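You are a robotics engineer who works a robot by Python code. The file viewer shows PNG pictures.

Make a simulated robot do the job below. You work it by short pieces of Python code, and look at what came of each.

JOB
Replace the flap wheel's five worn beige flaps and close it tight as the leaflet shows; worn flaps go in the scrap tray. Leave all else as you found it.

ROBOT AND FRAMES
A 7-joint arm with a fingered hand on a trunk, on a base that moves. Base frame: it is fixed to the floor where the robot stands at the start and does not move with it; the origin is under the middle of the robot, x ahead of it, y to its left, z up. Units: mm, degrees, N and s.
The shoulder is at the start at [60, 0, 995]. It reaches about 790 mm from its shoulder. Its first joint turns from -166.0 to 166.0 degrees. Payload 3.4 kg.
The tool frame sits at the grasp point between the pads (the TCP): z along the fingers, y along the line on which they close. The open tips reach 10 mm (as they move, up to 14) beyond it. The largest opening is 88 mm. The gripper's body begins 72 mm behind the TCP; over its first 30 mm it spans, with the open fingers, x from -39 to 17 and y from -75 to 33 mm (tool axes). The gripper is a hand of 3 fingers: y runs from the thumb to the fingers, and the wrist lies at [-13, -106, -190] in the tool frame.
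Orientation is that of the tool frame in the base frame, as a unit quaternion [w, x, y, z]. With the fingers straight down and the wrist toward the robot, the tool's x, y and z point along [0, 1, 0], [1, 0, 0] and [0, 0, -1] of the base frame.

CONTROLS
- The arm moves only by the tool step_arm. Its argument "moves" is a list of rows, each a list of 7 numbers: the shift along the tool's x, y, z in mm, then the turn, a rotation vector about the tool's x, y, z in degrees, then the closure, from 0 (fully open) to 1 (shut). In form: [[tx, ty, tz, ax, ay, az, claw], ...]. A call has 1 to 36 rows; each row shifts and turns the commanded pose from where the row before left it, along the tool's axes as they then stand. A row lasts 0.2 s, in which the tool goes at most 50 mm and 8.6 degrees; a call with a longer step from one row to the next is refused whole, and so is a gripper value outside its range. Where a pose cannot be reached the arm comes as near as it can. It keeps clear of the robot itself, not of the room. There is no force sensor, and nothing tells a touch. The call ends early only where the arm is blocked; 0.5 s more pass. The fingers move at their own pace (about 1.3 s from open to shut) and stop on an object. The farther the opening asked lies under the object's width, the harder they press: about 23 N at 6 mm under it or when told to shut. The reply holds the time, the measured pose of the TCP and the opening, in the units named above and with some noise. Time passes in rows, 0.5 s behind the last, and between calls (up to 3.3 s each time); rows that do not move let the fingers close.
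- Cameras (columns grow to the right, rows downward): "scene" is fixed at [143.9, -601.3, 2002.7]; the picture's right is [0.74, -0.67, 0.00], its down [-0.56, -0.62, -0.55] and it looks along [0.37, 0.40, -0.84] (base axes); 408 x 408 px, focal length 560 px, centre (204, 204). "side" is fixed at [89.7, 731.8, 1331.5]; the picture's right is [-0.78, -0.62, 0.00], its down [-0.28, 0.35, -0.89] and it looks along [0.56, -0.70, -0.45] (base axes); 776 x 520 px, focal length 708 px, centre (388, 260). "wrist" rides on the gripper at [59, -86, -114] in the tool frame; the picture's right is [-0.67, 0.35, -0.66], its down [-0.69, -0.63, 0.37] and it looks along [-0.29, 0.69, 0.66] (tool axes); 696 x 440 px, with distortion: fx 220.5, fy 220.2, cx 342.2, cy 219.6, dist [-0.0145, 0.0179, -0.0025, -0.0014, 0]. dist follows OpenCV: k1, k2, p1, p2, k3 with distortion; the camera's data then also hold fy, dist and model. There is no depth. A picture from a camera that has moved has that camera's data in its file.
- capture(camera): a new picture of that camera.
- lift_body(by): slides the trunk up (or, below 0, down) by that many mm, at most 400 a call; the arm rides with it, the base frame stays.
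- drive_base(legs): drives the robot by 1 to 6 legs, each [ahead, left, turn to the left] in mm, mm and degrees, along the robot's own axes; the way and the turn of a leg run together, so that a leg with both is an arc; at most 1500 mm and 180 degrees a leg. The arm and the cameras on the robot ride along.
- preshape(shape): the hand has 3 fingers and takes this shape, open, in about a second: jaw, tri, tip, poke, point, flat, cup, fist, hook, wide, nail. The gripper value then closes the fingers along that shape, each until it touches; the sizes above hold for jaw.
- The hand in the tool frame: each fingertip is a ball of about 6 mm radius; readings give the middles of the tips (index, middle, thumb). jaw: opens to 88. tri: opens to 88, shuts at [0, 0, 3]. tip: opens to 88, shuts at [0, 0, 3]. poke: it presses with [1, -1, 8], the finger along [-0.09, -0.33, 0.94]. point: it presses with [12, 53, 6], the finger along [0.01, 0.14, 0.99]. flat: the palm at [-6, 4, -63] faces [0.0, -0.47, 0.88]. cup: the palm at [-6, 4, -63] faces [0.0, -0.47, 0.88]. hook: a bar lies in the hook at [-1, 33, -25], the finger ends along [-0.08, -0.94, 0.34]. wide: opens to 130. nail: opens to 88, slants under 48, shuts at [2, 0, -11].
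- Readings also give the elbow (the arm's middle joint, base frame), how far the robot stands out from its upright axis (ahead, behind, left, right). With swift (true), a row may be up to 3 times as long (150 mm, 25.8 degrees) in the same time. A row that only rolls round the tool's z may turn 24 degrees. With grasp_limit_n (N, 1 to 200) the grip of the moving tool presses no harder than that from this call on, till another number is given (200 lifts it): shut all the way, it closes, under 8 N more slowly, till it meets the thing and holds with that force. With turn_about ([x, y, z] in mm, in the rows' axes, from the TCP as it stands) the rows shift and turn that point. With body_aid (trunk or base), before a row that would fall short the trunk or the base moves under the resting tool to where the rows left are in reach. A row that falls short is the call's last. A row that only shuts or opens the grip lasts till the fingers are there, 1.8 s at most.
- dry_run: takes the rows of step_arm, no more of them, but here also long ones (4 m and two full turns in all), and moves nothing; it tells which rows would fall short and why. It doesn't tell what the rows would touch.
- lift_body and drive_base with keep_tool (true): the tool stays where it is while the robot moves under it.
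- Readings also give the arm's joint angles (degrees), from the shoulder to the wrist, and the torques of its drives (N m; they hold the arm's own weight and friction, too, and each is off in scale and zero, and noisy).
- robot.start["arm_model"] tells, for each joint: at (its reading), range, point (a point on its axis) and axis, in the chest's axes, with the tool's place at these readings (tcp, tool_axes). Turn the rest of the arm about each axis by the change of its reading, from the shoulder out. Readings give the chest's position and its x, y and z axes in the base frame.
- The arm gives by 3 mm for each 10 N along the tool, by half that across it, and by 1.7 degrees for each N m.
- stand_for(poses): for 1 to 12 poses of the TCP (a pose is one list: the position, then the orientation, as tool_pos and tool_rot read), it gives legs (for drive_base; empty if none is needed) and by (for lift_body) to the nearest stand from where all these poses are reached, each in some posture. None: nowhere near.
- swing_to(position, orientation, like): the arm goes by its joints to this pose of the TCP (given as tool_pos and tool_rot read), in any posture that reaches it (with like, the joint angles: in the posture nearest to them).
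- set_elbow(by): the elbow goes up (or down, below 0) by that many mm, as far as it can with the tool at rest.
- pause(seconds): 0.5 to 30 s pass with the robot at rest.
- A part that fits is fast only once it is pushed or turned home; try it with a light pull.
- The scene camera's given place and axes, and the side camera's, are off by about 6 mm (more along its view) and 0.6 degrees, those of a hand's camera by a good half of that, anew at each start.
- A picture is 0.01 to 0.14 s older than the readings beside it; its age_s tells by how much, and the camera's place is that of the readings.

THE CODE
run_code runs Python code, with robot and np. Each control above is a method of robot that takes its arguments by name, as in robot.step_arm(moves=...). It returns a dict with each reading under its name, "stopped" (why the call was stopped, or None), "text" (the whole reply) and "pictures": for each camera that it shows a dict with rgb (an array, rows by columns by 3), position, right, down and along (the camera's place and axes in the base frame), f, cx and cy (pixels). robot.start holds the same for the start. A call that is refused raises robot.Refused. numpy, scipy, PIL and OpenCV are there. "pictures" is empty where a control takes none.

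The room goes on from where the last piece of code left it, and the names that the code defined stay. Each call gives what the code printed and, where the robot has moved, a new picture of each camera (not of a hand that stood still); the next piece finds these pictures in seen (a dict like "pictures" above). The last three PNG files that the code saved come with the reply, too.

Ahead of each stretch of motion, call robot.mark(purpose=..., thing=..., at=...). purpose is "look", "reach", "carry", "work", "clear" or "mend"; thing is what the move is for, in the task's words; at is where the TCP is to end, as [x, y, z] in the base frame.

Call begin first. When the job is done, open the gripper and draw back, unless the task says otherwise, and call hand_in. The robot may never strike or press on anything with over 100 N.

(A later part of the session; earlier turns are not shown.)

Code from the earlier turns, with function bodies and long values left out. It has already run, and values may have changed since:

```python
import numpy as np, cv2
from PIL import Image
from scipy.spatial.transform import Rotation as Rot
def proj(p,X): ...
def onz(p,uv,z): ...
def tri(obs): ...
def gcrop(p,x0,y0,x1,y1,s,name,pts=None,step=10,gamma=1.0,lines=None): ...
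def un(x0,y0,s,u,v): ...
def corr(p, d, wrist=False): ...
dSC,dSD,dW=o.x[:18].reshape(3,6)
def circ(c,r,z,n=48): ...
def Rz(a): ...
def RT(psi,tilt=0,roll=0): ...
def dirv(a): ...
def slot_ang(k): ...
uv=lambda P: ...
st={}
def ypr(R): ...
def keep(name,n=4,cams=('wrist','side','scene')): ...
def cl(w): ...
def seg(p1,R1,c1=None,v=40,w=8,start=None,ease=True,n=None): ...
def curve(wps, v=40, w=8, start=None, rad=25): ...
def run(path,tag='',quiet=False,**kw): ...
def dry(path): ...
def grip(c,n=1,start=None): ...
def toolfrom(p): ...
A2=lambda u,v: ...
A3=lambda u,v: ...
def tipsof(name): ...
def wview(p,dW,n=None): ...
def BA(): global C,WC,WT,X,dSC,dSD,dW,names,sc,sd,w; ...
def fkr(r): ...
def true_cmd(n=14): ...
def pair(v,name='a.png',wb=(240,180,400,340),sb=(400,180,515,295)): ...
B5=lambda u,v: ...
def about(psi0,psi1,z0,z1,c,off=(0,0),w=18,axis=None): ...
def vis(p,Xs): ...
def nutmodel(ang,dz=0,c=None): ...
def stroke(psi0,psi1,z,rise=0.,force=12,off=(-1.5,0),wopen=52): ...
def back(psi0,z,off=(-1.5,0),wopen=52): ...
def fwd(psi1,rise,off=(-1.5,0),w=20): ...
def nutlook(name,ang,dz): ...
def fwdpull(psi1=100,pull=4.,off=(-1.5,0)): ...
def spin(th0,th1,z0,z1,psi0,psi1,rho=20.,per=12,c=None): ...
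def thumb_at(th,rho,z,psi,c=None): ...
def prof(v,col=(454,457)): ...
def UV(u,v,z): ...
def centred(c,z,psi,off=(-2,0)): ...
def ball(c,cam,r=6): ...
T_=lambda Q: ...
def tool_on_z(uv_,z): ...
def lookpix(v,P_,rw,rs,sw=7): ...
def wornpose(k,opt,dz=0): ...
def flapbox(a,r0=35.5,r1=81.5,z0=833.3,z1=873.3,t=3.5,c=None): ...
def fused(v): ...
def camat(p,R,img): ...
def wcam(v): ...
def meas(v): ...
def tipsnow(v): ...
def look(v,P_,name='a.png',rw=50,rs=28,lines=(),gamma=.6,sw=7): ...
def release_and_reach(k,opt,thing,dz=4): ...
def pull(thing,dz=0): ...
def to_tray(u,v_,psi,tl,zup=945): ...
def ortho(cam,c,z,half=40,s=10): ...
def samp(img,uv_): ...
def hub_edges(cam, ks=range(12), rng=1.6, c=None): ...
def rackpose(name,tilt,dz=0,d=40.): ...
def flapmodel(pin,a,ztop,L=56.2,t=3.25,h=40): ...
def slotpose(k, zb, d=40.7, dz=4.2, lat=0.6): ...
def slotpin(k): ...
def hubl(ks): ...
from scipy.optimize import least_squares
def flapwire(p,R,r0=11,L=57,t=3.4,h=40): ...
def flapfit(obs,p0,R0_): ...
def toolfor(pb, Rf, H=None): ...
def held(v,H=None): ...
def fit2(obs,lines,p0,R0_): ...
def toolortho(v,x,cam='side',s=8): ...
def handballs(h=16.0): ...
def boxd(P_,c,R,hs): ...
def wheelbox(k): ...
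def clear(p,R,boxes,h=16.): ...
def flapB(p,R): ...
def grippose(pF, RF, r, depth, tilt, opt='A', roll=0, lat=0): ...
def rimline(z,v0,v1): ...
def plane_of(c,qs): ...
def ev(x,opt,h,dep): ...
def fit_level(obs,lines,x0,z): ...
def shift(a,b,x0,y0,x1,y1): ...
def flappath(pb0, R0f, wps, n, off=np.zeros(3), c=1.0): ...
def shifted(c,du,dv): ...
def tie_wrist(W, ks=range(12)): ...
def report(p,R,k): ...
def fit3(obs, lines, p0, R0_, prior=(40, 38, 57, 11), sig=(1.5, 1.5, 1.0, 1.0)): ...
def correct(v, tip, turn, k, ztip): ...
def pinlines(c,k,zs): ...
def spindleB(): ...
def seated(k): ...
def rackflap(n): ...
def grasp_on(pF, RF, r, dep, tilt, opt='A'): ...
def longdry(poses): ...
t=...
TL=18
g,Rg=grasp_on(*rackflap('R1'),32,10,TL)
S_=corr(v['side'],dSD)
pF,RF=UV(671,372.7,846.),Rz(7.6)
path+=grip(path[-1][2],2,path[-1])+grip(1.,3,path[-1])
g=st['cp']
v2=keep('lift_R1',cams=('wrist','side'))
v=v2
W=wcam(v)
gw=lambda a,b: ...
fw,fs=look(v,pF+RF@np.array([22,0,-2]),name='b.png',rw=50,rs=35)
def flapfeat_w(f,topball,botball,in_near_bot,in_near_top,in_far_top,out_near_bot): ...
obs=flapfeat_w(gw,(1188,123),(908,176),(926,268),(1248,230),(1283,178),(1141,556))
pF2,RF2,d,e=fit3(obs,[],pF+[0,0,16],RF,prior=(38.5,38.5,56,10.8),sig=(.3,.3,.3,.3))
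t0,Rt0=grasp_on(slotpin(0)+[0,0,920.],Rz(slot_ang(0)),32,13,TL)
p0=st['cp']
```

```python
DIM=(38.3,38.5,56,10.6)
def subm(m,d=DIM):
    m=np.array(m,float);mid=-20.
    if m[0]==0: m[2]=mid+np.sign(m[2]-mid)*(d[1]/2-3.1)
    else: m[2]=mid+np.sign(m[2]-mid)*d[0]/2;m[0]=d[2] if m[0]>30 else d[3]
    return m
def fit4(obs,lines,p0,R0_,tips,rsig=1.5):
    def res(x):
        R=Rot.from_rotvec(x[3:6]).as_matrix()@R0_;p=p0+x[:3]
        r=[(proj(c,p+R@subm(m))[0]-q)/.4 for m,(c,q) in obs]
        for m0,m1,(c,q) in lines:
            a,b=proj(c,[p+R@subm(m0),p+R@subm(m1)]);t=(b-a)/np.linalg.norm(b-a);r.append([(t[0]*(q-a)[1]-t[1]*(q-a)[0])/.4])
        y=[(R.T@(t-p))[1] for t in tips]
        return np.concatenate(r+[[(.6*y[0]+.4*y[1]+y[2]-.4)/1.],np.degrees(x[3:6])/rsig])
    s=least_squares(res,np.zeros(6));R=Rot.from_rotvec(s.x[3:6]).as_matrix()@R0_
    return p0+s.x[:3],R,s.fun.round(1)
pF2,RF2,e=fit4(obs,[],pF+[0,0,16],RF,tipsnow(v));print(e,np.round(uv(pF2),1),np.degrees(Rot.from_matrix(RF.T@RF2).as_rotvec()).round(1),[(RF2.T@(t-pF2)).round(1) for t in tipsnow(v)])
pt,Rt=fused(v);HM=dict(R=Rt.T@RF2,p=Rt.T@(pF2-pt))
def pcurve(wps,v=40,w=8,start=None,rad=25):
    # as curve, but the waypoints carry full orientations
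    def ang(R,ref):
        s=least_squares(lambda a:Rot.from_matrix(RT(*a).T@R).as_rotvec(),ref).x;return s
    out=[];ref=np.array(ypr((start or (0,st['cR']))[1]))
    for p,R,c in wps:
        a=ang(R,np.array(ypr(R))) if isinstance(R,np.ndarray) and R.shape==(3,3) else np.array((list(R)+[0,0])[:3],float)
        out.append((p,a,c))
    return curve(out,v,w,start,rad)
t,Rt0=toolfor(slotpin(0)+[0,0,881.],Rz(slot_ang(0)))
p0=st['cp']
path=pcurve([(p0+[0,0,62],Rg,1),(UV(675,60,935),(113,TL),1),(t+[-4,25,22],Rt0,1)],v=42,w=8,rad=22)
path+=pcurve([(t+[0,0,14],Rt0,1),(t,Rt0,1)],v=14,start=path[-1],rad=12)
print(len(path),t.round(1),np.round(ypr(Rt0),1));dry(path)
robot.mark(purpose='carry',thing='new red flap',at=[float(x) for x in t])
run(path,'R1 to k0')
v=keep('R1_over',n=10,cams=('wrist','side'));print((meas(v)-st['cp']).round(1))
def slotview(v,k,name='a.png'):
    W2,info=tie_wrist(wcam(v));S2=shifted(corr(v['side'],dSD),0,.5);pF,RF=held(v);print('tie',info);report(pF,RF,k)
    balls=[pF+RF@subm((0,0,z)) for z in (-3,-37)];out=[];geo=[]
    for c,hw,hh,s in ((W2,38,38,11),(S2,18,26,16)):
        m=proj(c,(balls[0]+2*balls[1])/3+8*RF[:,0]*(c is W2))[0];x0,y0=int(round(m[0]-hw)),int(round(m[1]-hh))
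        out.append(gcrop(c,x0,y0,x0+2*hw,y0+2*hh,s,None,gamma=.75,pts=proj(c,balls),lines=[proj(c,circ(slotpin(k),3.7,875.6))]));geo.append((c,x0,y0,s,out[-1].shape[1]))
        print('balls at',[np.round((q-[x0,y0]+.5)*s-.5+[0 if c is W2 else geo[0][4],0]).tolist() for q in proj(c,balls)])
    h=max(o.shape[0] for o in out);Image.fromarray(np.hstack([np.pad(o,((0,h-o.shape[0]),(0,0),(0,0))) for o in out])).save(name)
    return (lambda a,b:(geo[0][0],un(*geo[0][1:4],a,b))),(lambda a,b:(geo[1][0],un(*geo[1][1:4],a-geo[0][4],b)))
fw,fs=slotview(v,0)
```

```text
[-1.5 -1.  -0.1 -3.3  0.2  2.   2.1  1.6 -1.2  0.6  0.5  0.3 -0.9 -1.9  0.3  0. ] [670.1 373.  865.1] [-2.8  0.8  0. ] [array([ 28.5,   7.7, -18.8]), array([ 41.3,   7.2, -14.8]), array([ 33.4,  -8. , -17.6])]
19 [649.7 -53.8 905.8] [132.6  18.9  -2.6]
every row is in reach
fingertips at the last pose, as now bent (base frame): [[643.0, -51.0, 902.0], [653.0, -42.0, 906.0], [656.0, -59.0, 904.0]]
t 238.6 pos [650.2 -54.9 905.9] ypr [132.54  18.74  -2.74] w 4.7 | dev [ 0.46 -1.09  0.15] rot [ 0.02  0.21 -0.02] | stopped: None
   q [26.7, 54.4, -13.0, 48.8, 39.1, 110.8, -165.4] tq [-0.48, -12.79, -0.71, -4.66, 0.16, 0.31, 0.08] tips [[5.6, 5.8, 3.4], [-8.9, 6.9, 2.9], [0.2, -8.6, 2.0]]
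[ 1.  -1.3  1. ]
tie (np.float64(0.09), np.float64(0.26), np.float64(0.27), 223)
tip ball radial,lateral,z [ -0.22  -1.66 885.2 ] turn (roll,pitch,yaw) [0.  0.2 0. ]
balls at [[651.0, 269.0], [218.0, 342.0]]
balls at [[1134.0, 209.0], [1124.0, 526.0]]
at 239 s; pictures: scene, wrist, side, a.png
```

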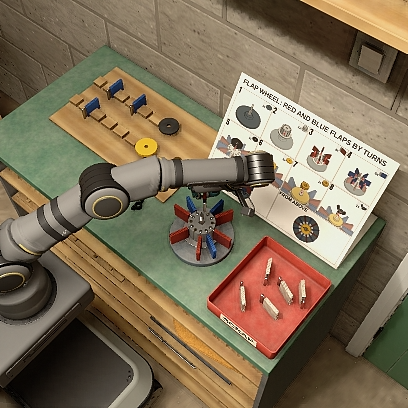

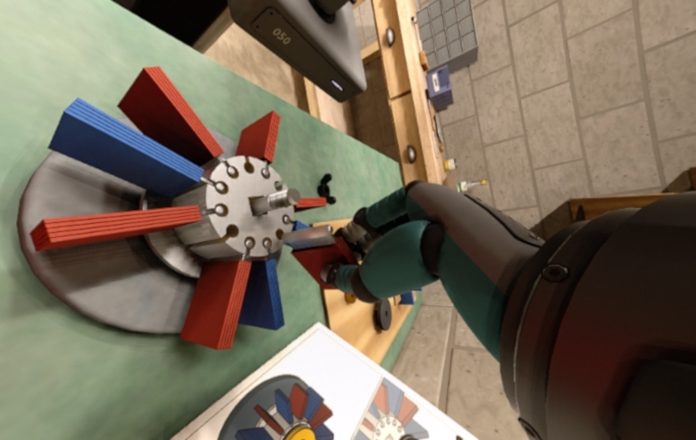

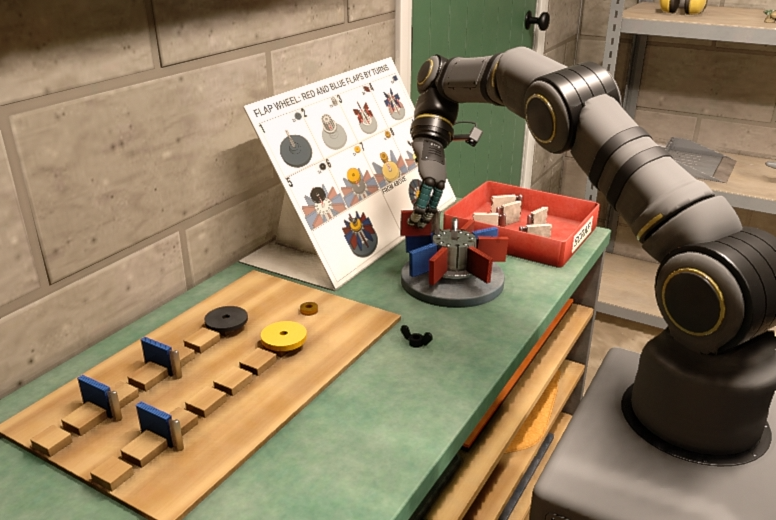

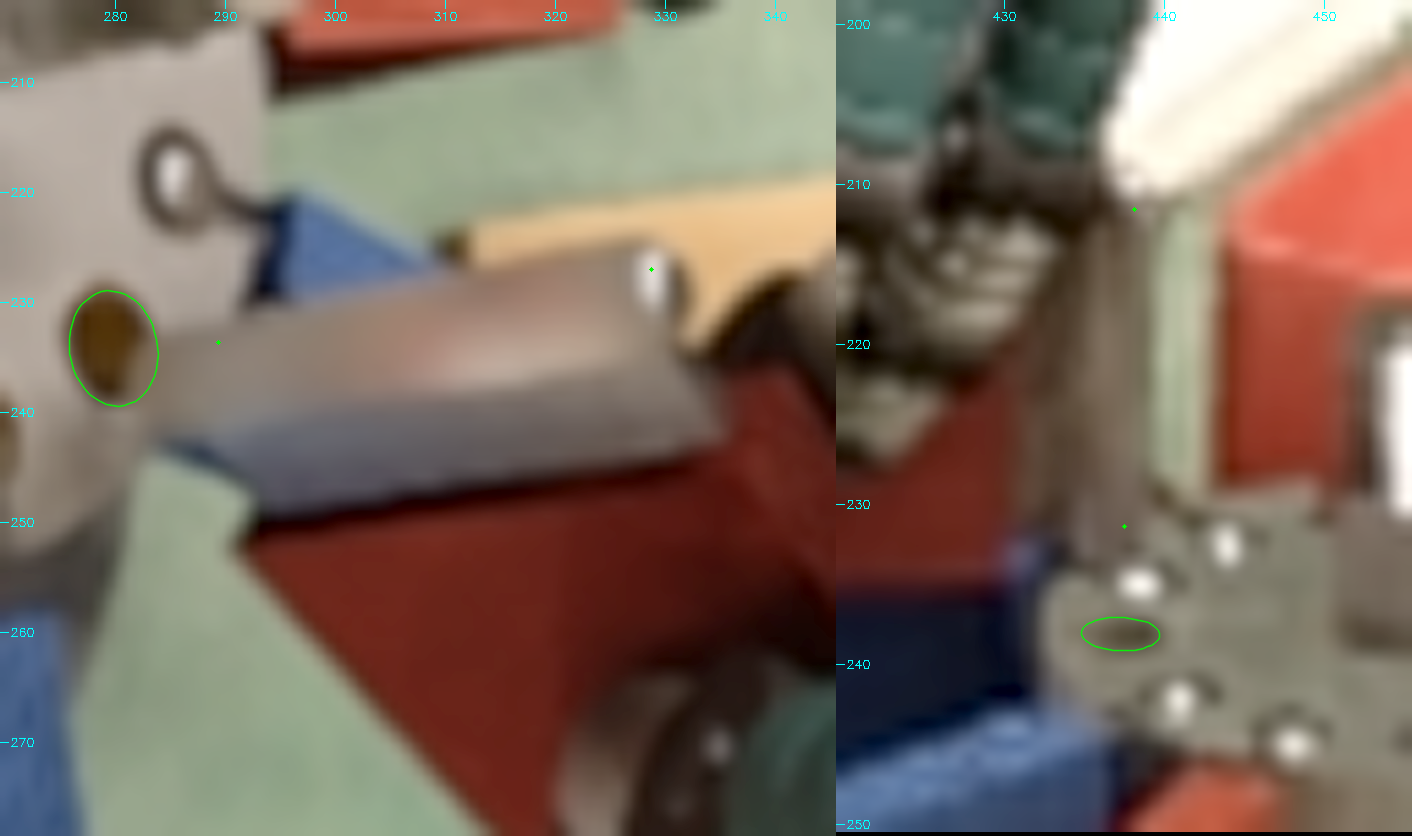

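```python
def tied(v): return tie_wrist(wcam(v))[0],shifted(corr(v['side'],dSD),0,.5)
def crop2(v,P_,name,rw=50,rs=25,lines=(),gamma=.7):
    out=[];geo=[]
    for c,r_ in zip(tied(v),(rw,rs)):
        s=int(round(400/r_));u_,v_=proj(c,P_)[0];x0,y0=max(0,int(round(u_-r_))),max(0,int(round(v_-r_)))
        out.append(gcrop(c,x0,y0,x0+2*r_,y0+2*r_,s,None,gamma=gamma,lines=[proj(c,l) for l in lines]));geo.append((c,x0,y0,s,out[-1].shape[1]))
    h=max(o.shape[0] for o in out);Image.fromarray(np.hstack([np.pad(o,((0,h-o.shape[0]),(0,0),(0,0))) for o in out])).save(name)
    return (lambda a,b:(geo[0][0],un(*geo[0][1:4],a,b))),(lambda a,b:(geo[1][0],un(*geo[1][1:4],a-geo[0][4],b)))
pF,RF=held(v)
gw,gs=crop2(v,pF+RF@np.array([24,0,-22]),'b.png')
```

```text
at 239 s; pictures: b.png
```

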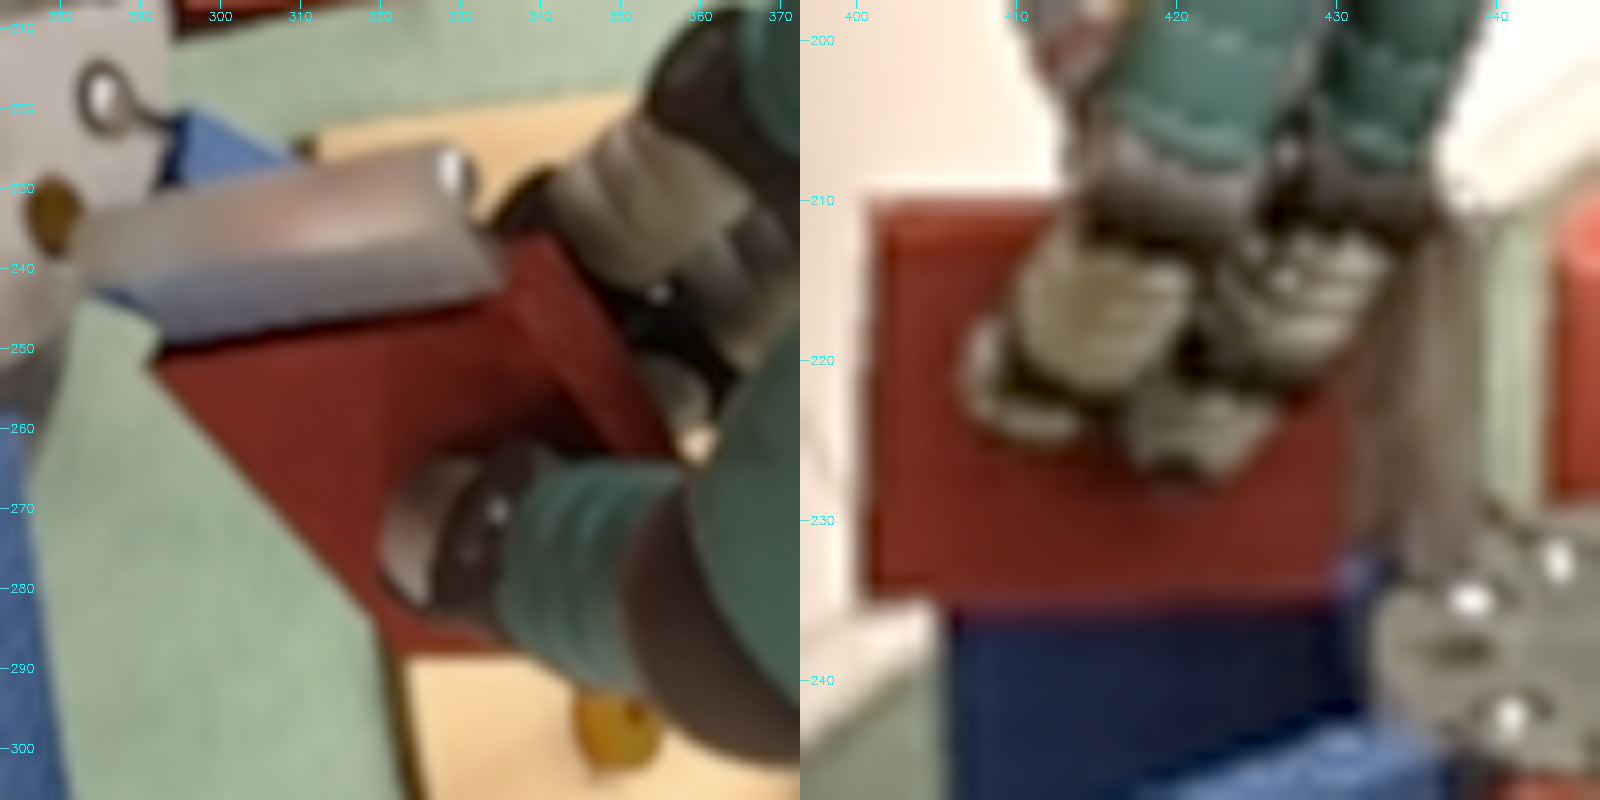

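```python
obs=[((0,0,-3),fw(630,299)),((0,0,-37),fw(182,383)),((11,-3.5,-40),fw(232,547)),((11,3.5,0),gw(550,236)),((57,3.5,-40),gs(860,603)),((57,-3.5,0),gs(865,197)),((0,0,-37),fs(1110,537))]
ln=[((11,-3.5,-40),(57,-3.5,-40),gw(350,598)),((57,-3.5,-40),(57,-3.5,0),gw(480,658)),((11,3.5,0),(57,3.5,0),gw(665,425)),((11,-3.5,0),(57,-3.5,0),gw(575,395)),((11,3.5,-40),(57,3.5,-40),gs(1300,607)),((11,-3.5,0),(57,-3.5,0),gs(1040,201)),((0,0,-3),(0,0,-37),fs(1118,300))]
pF2,RF2,e=fit4(obs,ln,pF,RF,tipsnow(v),rsig=5);print(e)
def report(p,R,k):
    Rs=Rz(slot_ang(k));pb=p+R@subm((0,0,-37));tip=Rs.T@(pb-slotpin(k));turn=np.degrees(Rot.from_matrix(Rs.T@R).as_rotvec())
    print('tip ball radial,lateral,z',tip.round(2),'turn (roll,pitch,yaw)',turn.round(1));return tip,turn
tip,turn=report(pF2,RF2,0);print([(RF2.T@(t-pF2)).round(1) for t in tipsnow(v)])
print(tri([fw(182,383),fs(1110,537)]),slotpin(0))
def wire(p,R): return flapwire(p-.85*R[:,2],R,r0=10.6,L=56,t=3.5,h=38.3)
crop2(v,pF+RF@np.array([24,0,-22]),'a.png',lines=wire(pF2,RF2));
```

```text
[-1.3 -0.9  2.1 -0.1 -0.2 -0.1 -2.1  1.7  0.   1.2 -0.6  1.3  0.2 -1.7  0.1 -1.2  0.4  1.  -2.2 -0.3  1.  -1.4 -0.1 -0.4  0.6]
tip ball radial,lateral,z [  0.59  -4.22 884.84] turn (roll,pitch,yaw) [-1.5 -0.9  3.2]
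[array([ 27.7,   6.9, -19.2]), array([ 41.4,   6.9, -14.3]), array([ 31.6,  -7.9, -17.3])]
(array([629.61, -78.1 , 883.82]), [array([-0., -0.]), array([-0., -0.])]) [626.41 -75.65   0.  ]
at 239 s; pictures: a.png
```

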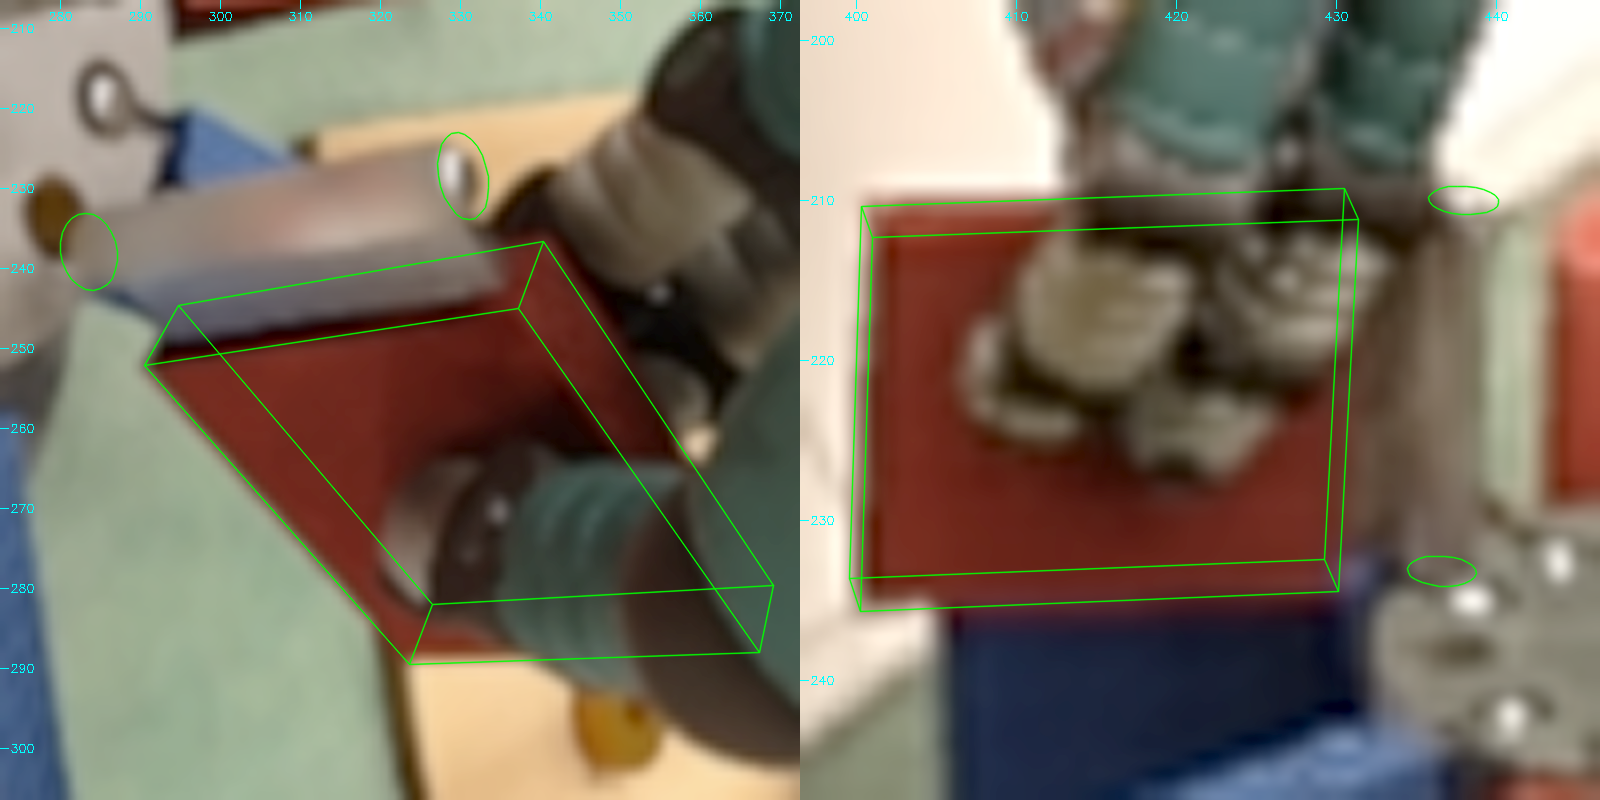

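```python
ln2=ln+[((11,3.5,-40),(57,3.5,-40),gs(900,604)),((11,3.5,-40),(57,3.5,-40),gs(1100,607)),((11,3.5,-40),(57,3.5,-40),gs(1250,607)),((11,-3.5,0),(57,-3.5,0),gs(900,198)),((57,3.5,-40),(57,3.5,0),gs(866,300)),((57,3.5,-40),(57,3.5,0),gs(861,550)),((11,-3.5,-40),(57,-3.5,-40),gw(250,481)),((11,-3.5,-40),(57,-3.5,-40),gw(365,616))]
pF3,RF3,d,e=fit3(obs,ln2,pF,RF,prior=DIM,sig=(1,1,1,1));print(d,e);report(pF3,RF3,0)
crop2(v,pF+RF@np.array([24,0,-22]),'a.png',lines=flapwire(pF3-(20-d[0]/2)*RF3[:,2],RF3,r0=d[3],L=d[2],t=3.5,h=d[0]));
```

```text
[38.9 39.8 55.6 10.5] [ 0.  -0.4  0.5  0.1 -0.1 -0.2 -0.7  0.7 -0.   0.6 -0.   0.2 -0.2  0.1  0.1 -0.4  0.3  0.4 -0.4 -0.3  0.3  0.4 -0.1 -0.3  0.1 -0.4 -0.1 -0.3  0.2  0.2  0.4
 -0.1 -0. ]
tip ball radial,lateral,z [  1.02  -3.64 884.44] turn (roll,pitch,yaw) [-0.6 -1.5  2.8]
at 239 s; pictures: a.png
```

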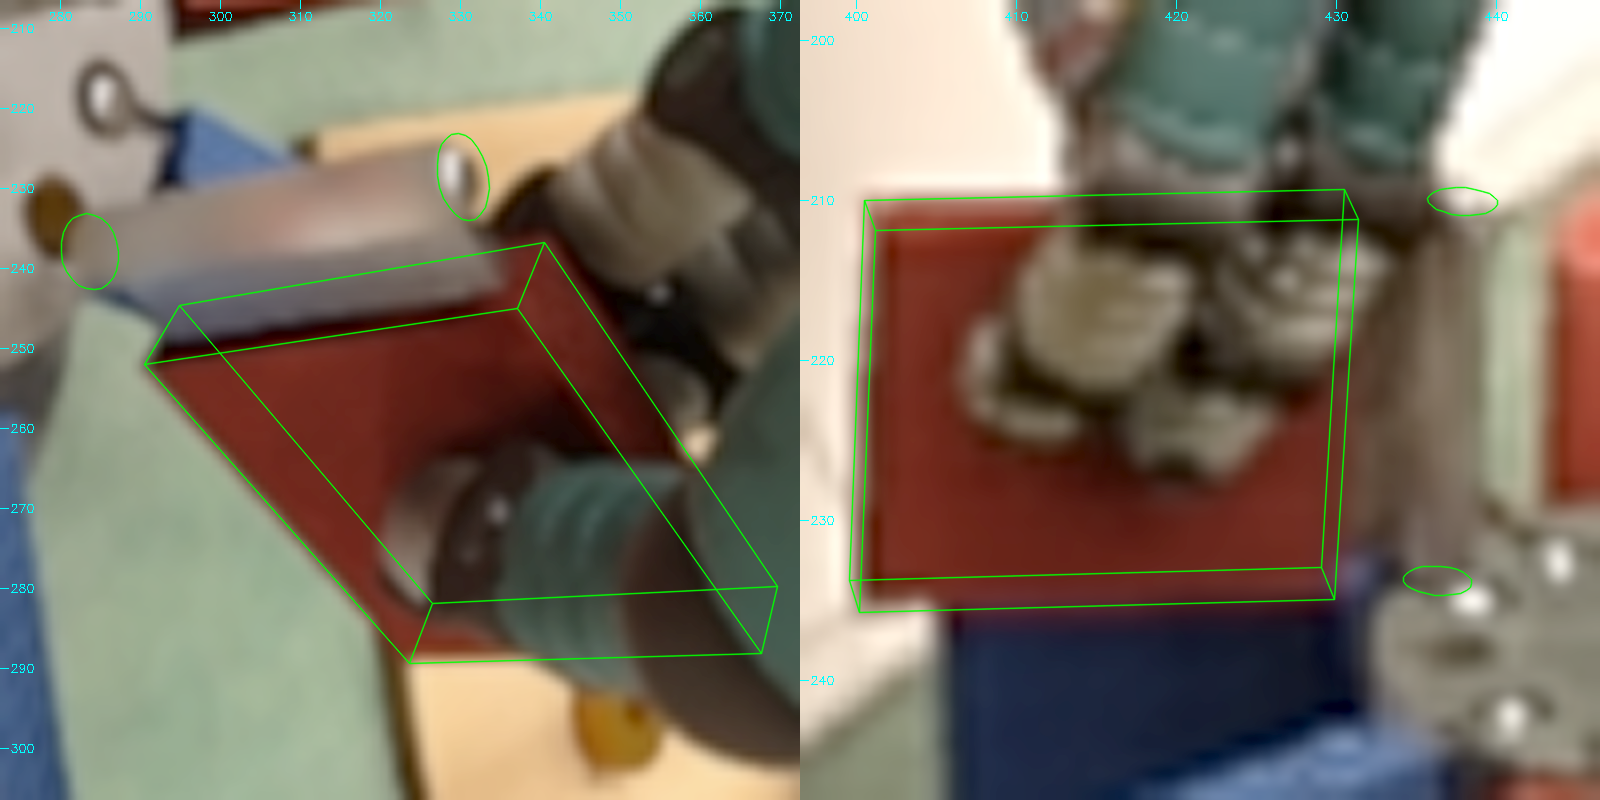

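```python
p1,R1,P1=correct(v,[.8,-3.9,884.0],[-1,-1.3,2.8],0,879.8)
path=[(p1+[0,0,3],R1,1.),(p1,R1,1.)]
dry(path+[(p1-[0,0,16],R1,1.),(p1-[0,0,33],R1,1.)])
pt,Rt=fused(v);HM=dict(R=Rt.T@RF3,p=Rt.T@(pF3-pt))
run(path,'R1 mouth')
v=keep('R1_mouth',n=10,cams=('wrist','side'));print((meas(v)-st['cp']).round(1))
fw,fs=slotview(v,0)
```

```text
every row is in reach
fingertips at the last pose, as now bent (base frame): [[641.0, -51.0, 864.0], [652.0, -41.0, 868.0], [655.0, -59.0, 866.0]]
t 239.6 pos [649.4 -53.9 902.2] ypr [129.72  17.49  -3.74] w 4.8 | dev [ 1.12 -1.45  1.3 ] rot [0.1  0.17 0.03] | stopped: None
   q [29.5, 53.6, -7.0, 50.7, 35.6, 108.2, -161.4] tq [-0.08, -13.01, -0.16, -4.28, 0.08, 0.27, 0.08] tips [[4.3, 6.0, 2.4], [-8.9, 6.9, 2.9], [0.2, -8.6, 2.0]]
[ 1.4 -1.4  1.2]
tie (np.float64(0.3), np.float64(0.55), np.float64(0.3), 221)
tip ball radial,lateral,z [  0.54  -0.05 880.43] turn (roll,pitch,yaw) [ 0.4 -0.3  0. ]
balls at [[645.0, 267.0], [219.0, 352.0]]
balls at [[1145.0, 206.0], [1132.0, 523.0]]
at 240 s; pictures: scene, wrist, side, a.png
```

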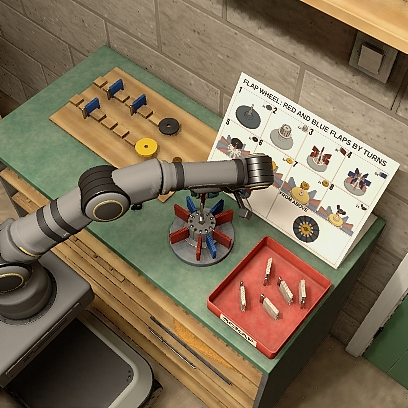

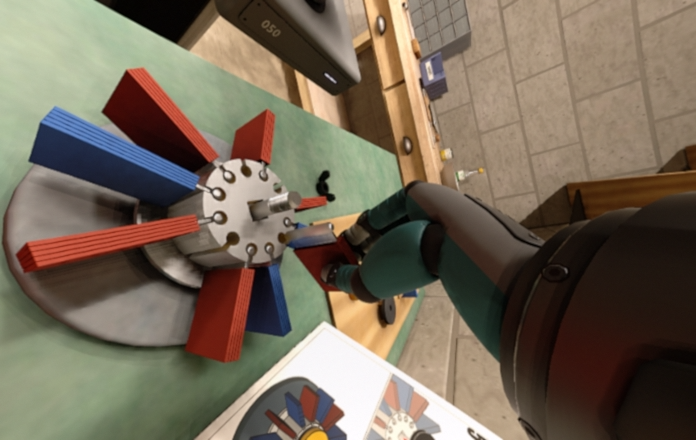

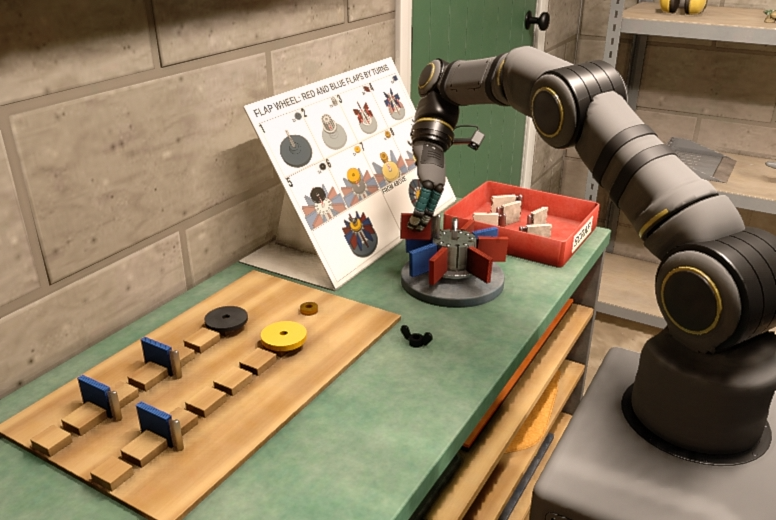

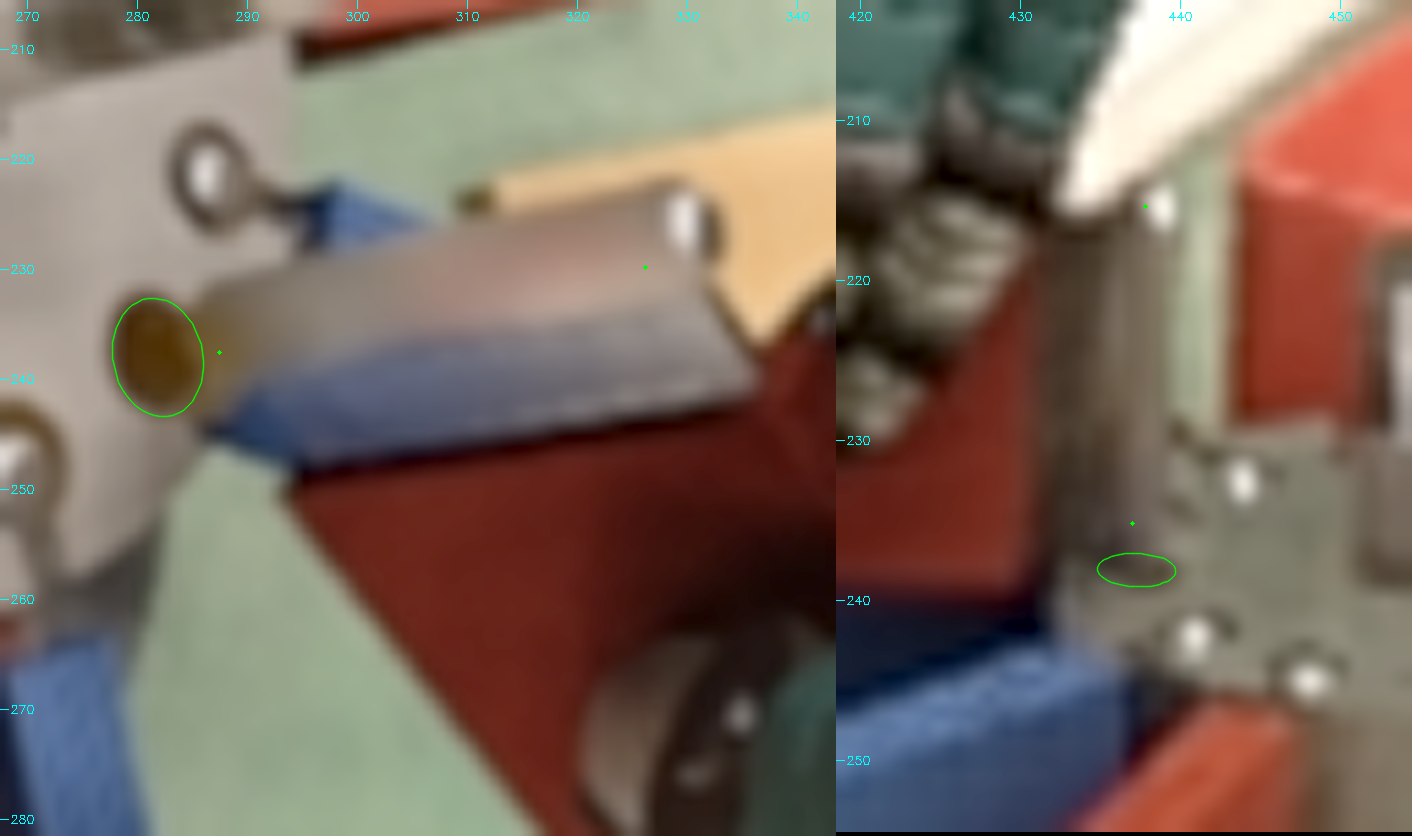

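```python
DIM=(38.7,39.2,55.7,10.5)
def subm(m,d=None):
    d=d or DIM;m=np.array(m,float);mid=-20.
    if m[0]==0: m[2]=mid+np.sign(m[2]-mid)*(d[1]/2-3.1)
    else: m[2]=mid+np.sign(m[2]-mid)*d[0]/2;m[0]=d[2] if m[0]>30 else d[3]
    return m
pF,RF=held(v)
obs=[((0,0,-3),fw(664,241)),((0,0,-37),fw(238,338)),((11,-3.5,-40),fw(279,491)),((0,0,-37),fs(1131,528)),((0,0,-3),fs(1140,218)),((11,3.5,-40),fs(1025,590))]
ln=[((11,-3.5,-40),(57,-3.5,-40),fw(535,830)),((11,3.5,-40),(57,3.5,-40),fs(850,590)),((0,0,-3),(0,0,-37),fs(1136,300))]
pF2,RF2,e=fit4(obs,ln,pF,RF,tipsnow(v),rsig=3);print(e);tip,turn=report(pF2,RF2,0)
print(Rz(slot_ang(0)).T@(tri([fw(238,338),fs(1131,528)])[0]-slotpin(0)))
crop2(v,pF+RF@np.array([24,0,-22]),'a.png',lines=wire(pF2,RF2)+hubl([0]));
pt,Rt=fused(v);SW={}
for dz in (18,22,26,30): print(dz,np.round(clear(pt-[0,0,dz],Rt,[wheelbox(1),wheelbox(11),spindleB()],13.),1))
```

```text
[ 0.2  0.8  0.3 -1.6 -1.4  1.2 -0.4  1.8  0.6 -0.7 -1.1 -1.3 -0.1 -1.5  0.6 -2.1  0.3  0.1 -1.2]
tip ball radial,lateral,z [  1.23   2.58 879.94] turn (roll,pitch,yaw) [ 1.2 -0.7 -3.7]
[  0.91   1.54 880.68]
18 [ 9.6  7.5 38.2]
22 [ 6.9  4.7 36.2]
26 [ 4.1  1.9 34.5]
30 [ 1.3 -1.  32.5]
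at 240 s; pictures: a.png
```

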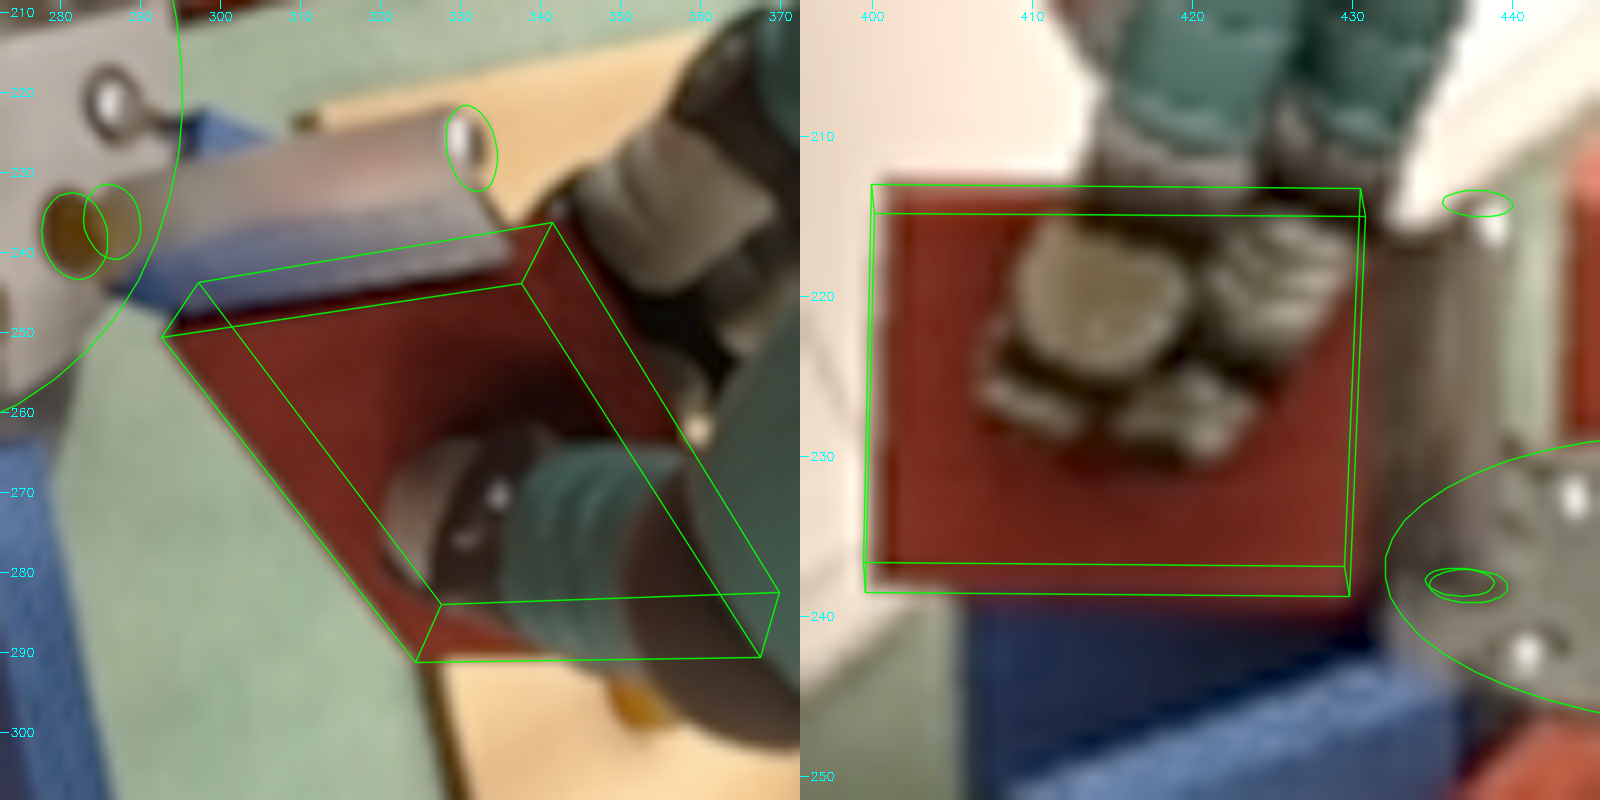

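```python
pt,Rt=fused(v);HM=dict(R=Rt.T@RF2,p=Rt.T@(pF2-pt))
p1,R1,P1=correct(v,[.9,1.9,880.3],[.8,-.7,-2.8],0,880.3)
robot.mark(purpose='work',thing='new red flap',at=[float(x) for x in p1-[0,0,26]])
path=[(p1-[0,0,z],R1,1.) for z in (0,2,5,9,13)]
run(path,'R1 in 1')
v=keep('R1_in1',n=6,cams=('wrist','side'));print((meas(v)-st['cp']).round(1))
pF,RF=held(v);report(pF,RF,0)
crop2(v,pF+RF@np.array([24,0,-22]),'a.png',lines=wire(pF,RF)[:3]+hubl([0]));
```

```text
t 241.0 pos [647.8 -54.3 887.5] ypr [132.57  16.7   -2.65] w 4.8 | dev [-0.02 -1.3   0.  ] rot [-0.19  0.07  0.12] | stopped: None
   q [32.1, 54.6, 0.3, 50.6, 28.6, 106.4, -161.7] tq [-0.12, -12.53, 0.02, -4.59, 0.17, 0.4, 0.02] tips [[4.3, 6.0, 2.4], [-8.9, 6.9, 2.9], [0.2, -8.6, 2.0]]
[ 0.7 -1.1  0.8]
tip ball radial,lateral,z [ -0.13   1.32 866.51] turn (roll,pitch,yaw) [ 0.2  0.1 -0.8]
at 241 s; pictures: scene, wrist, side, a.png
```

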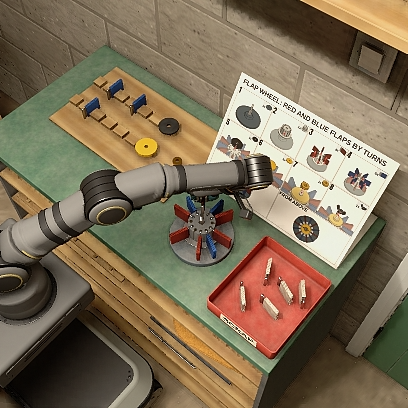

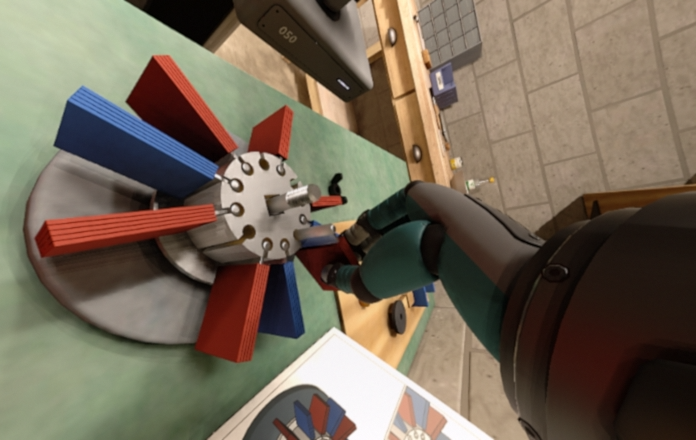

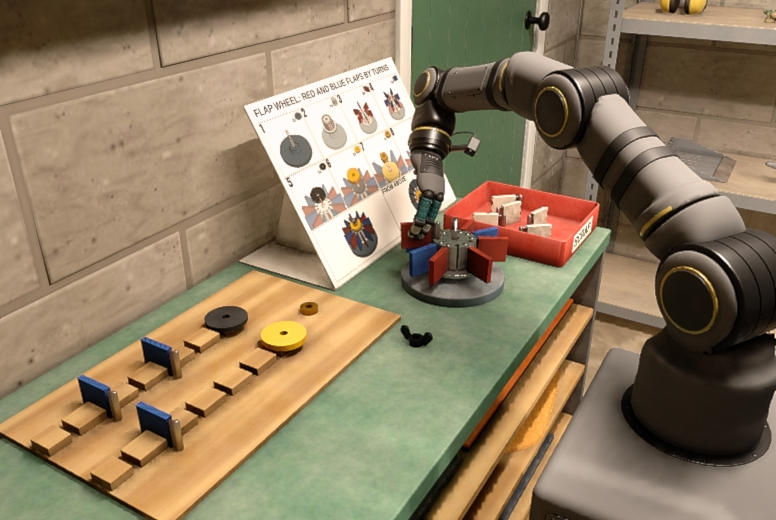

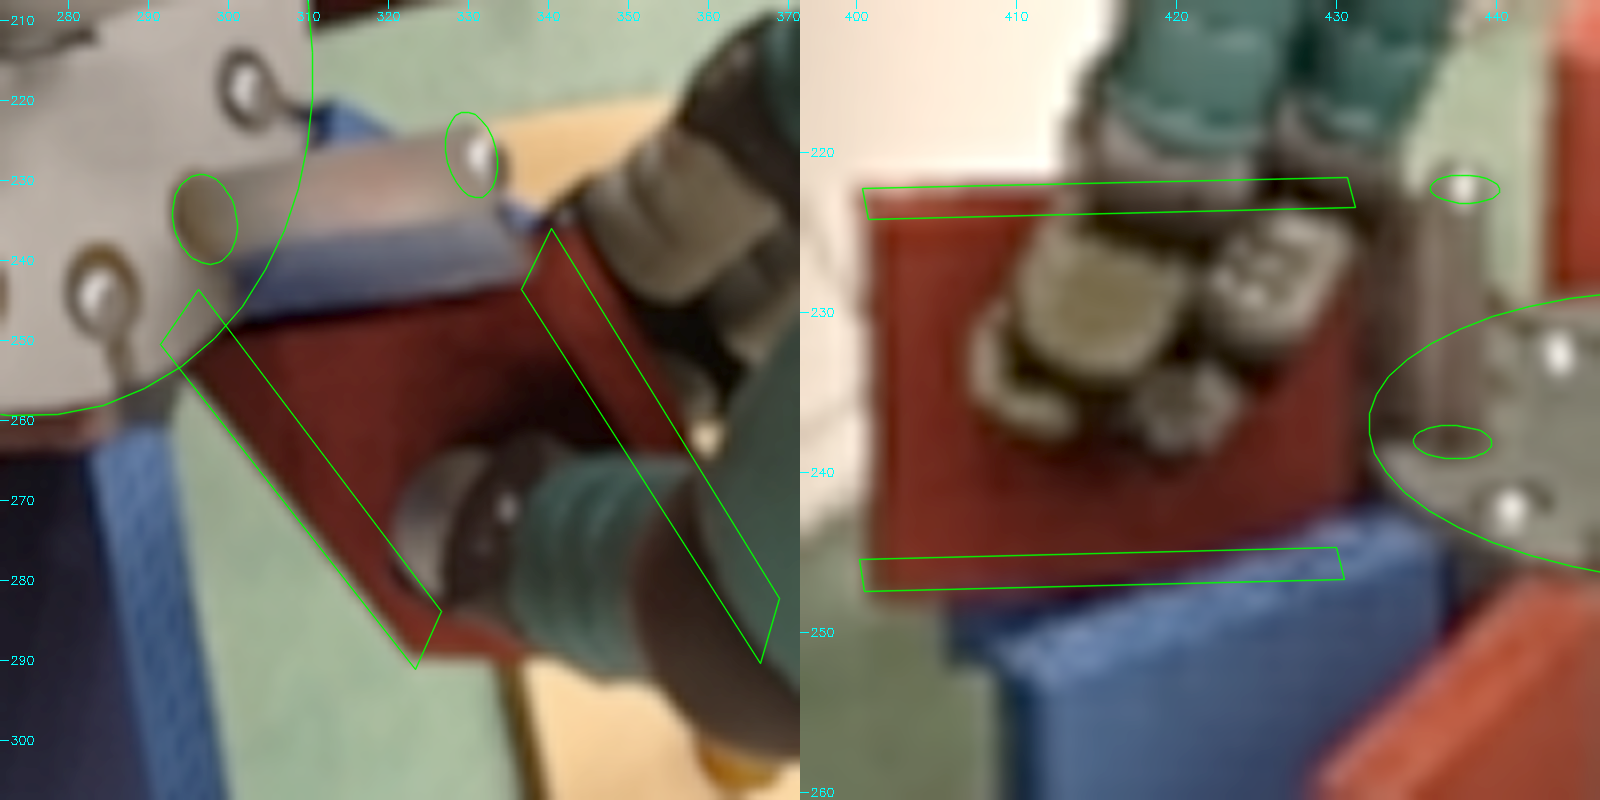

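```python
path=seg(st['cp']-[0,0,11],st['cR'],v=6,n=2)
path+=grip(1.,1,path[-1])+grip(cl(16.5),3,path[-1])
run(path,'R1 in 2')
v=keep('R1_in2',n=6,cams=('wrist','side'));print((meas(v)-st['cp']).round(1))
def seated(k): return flapwire(slotpin(k)+[0,0,873.3],Rz(slot_ang(k)),r0=10.5,L=55.7,h=38.7)
crop2(v,slotpin(0)+15*dirv(slot_ang(0))+[0,0,872],'a.png',lines=seated(0)[:1]+hubl([0]));
```

```text
t 243.0 pos [648.9 -53.4 876.9] ypr [132.48  16.85  -2.73] w 17.0 | dev [ 1.08 -0.4   0.4 ] rot [-0.02  0.01  0.02] | stopped: None
   q [32.1, 55.0, 0.3, 52.1, 28.4, 104.8, -162.6] tq [-0.21, -13.05, 0.04, -4.4, 0.12, 0.37, 0.11] tips [[4.3, 14.3, 3.6], [-8.7, 13.6, 3.7], [0.0, -15.4, 2.3]]
[ 0.6 -0.6  0.3]
at 243 s; pictures: scene, wrist, side, a.png
```

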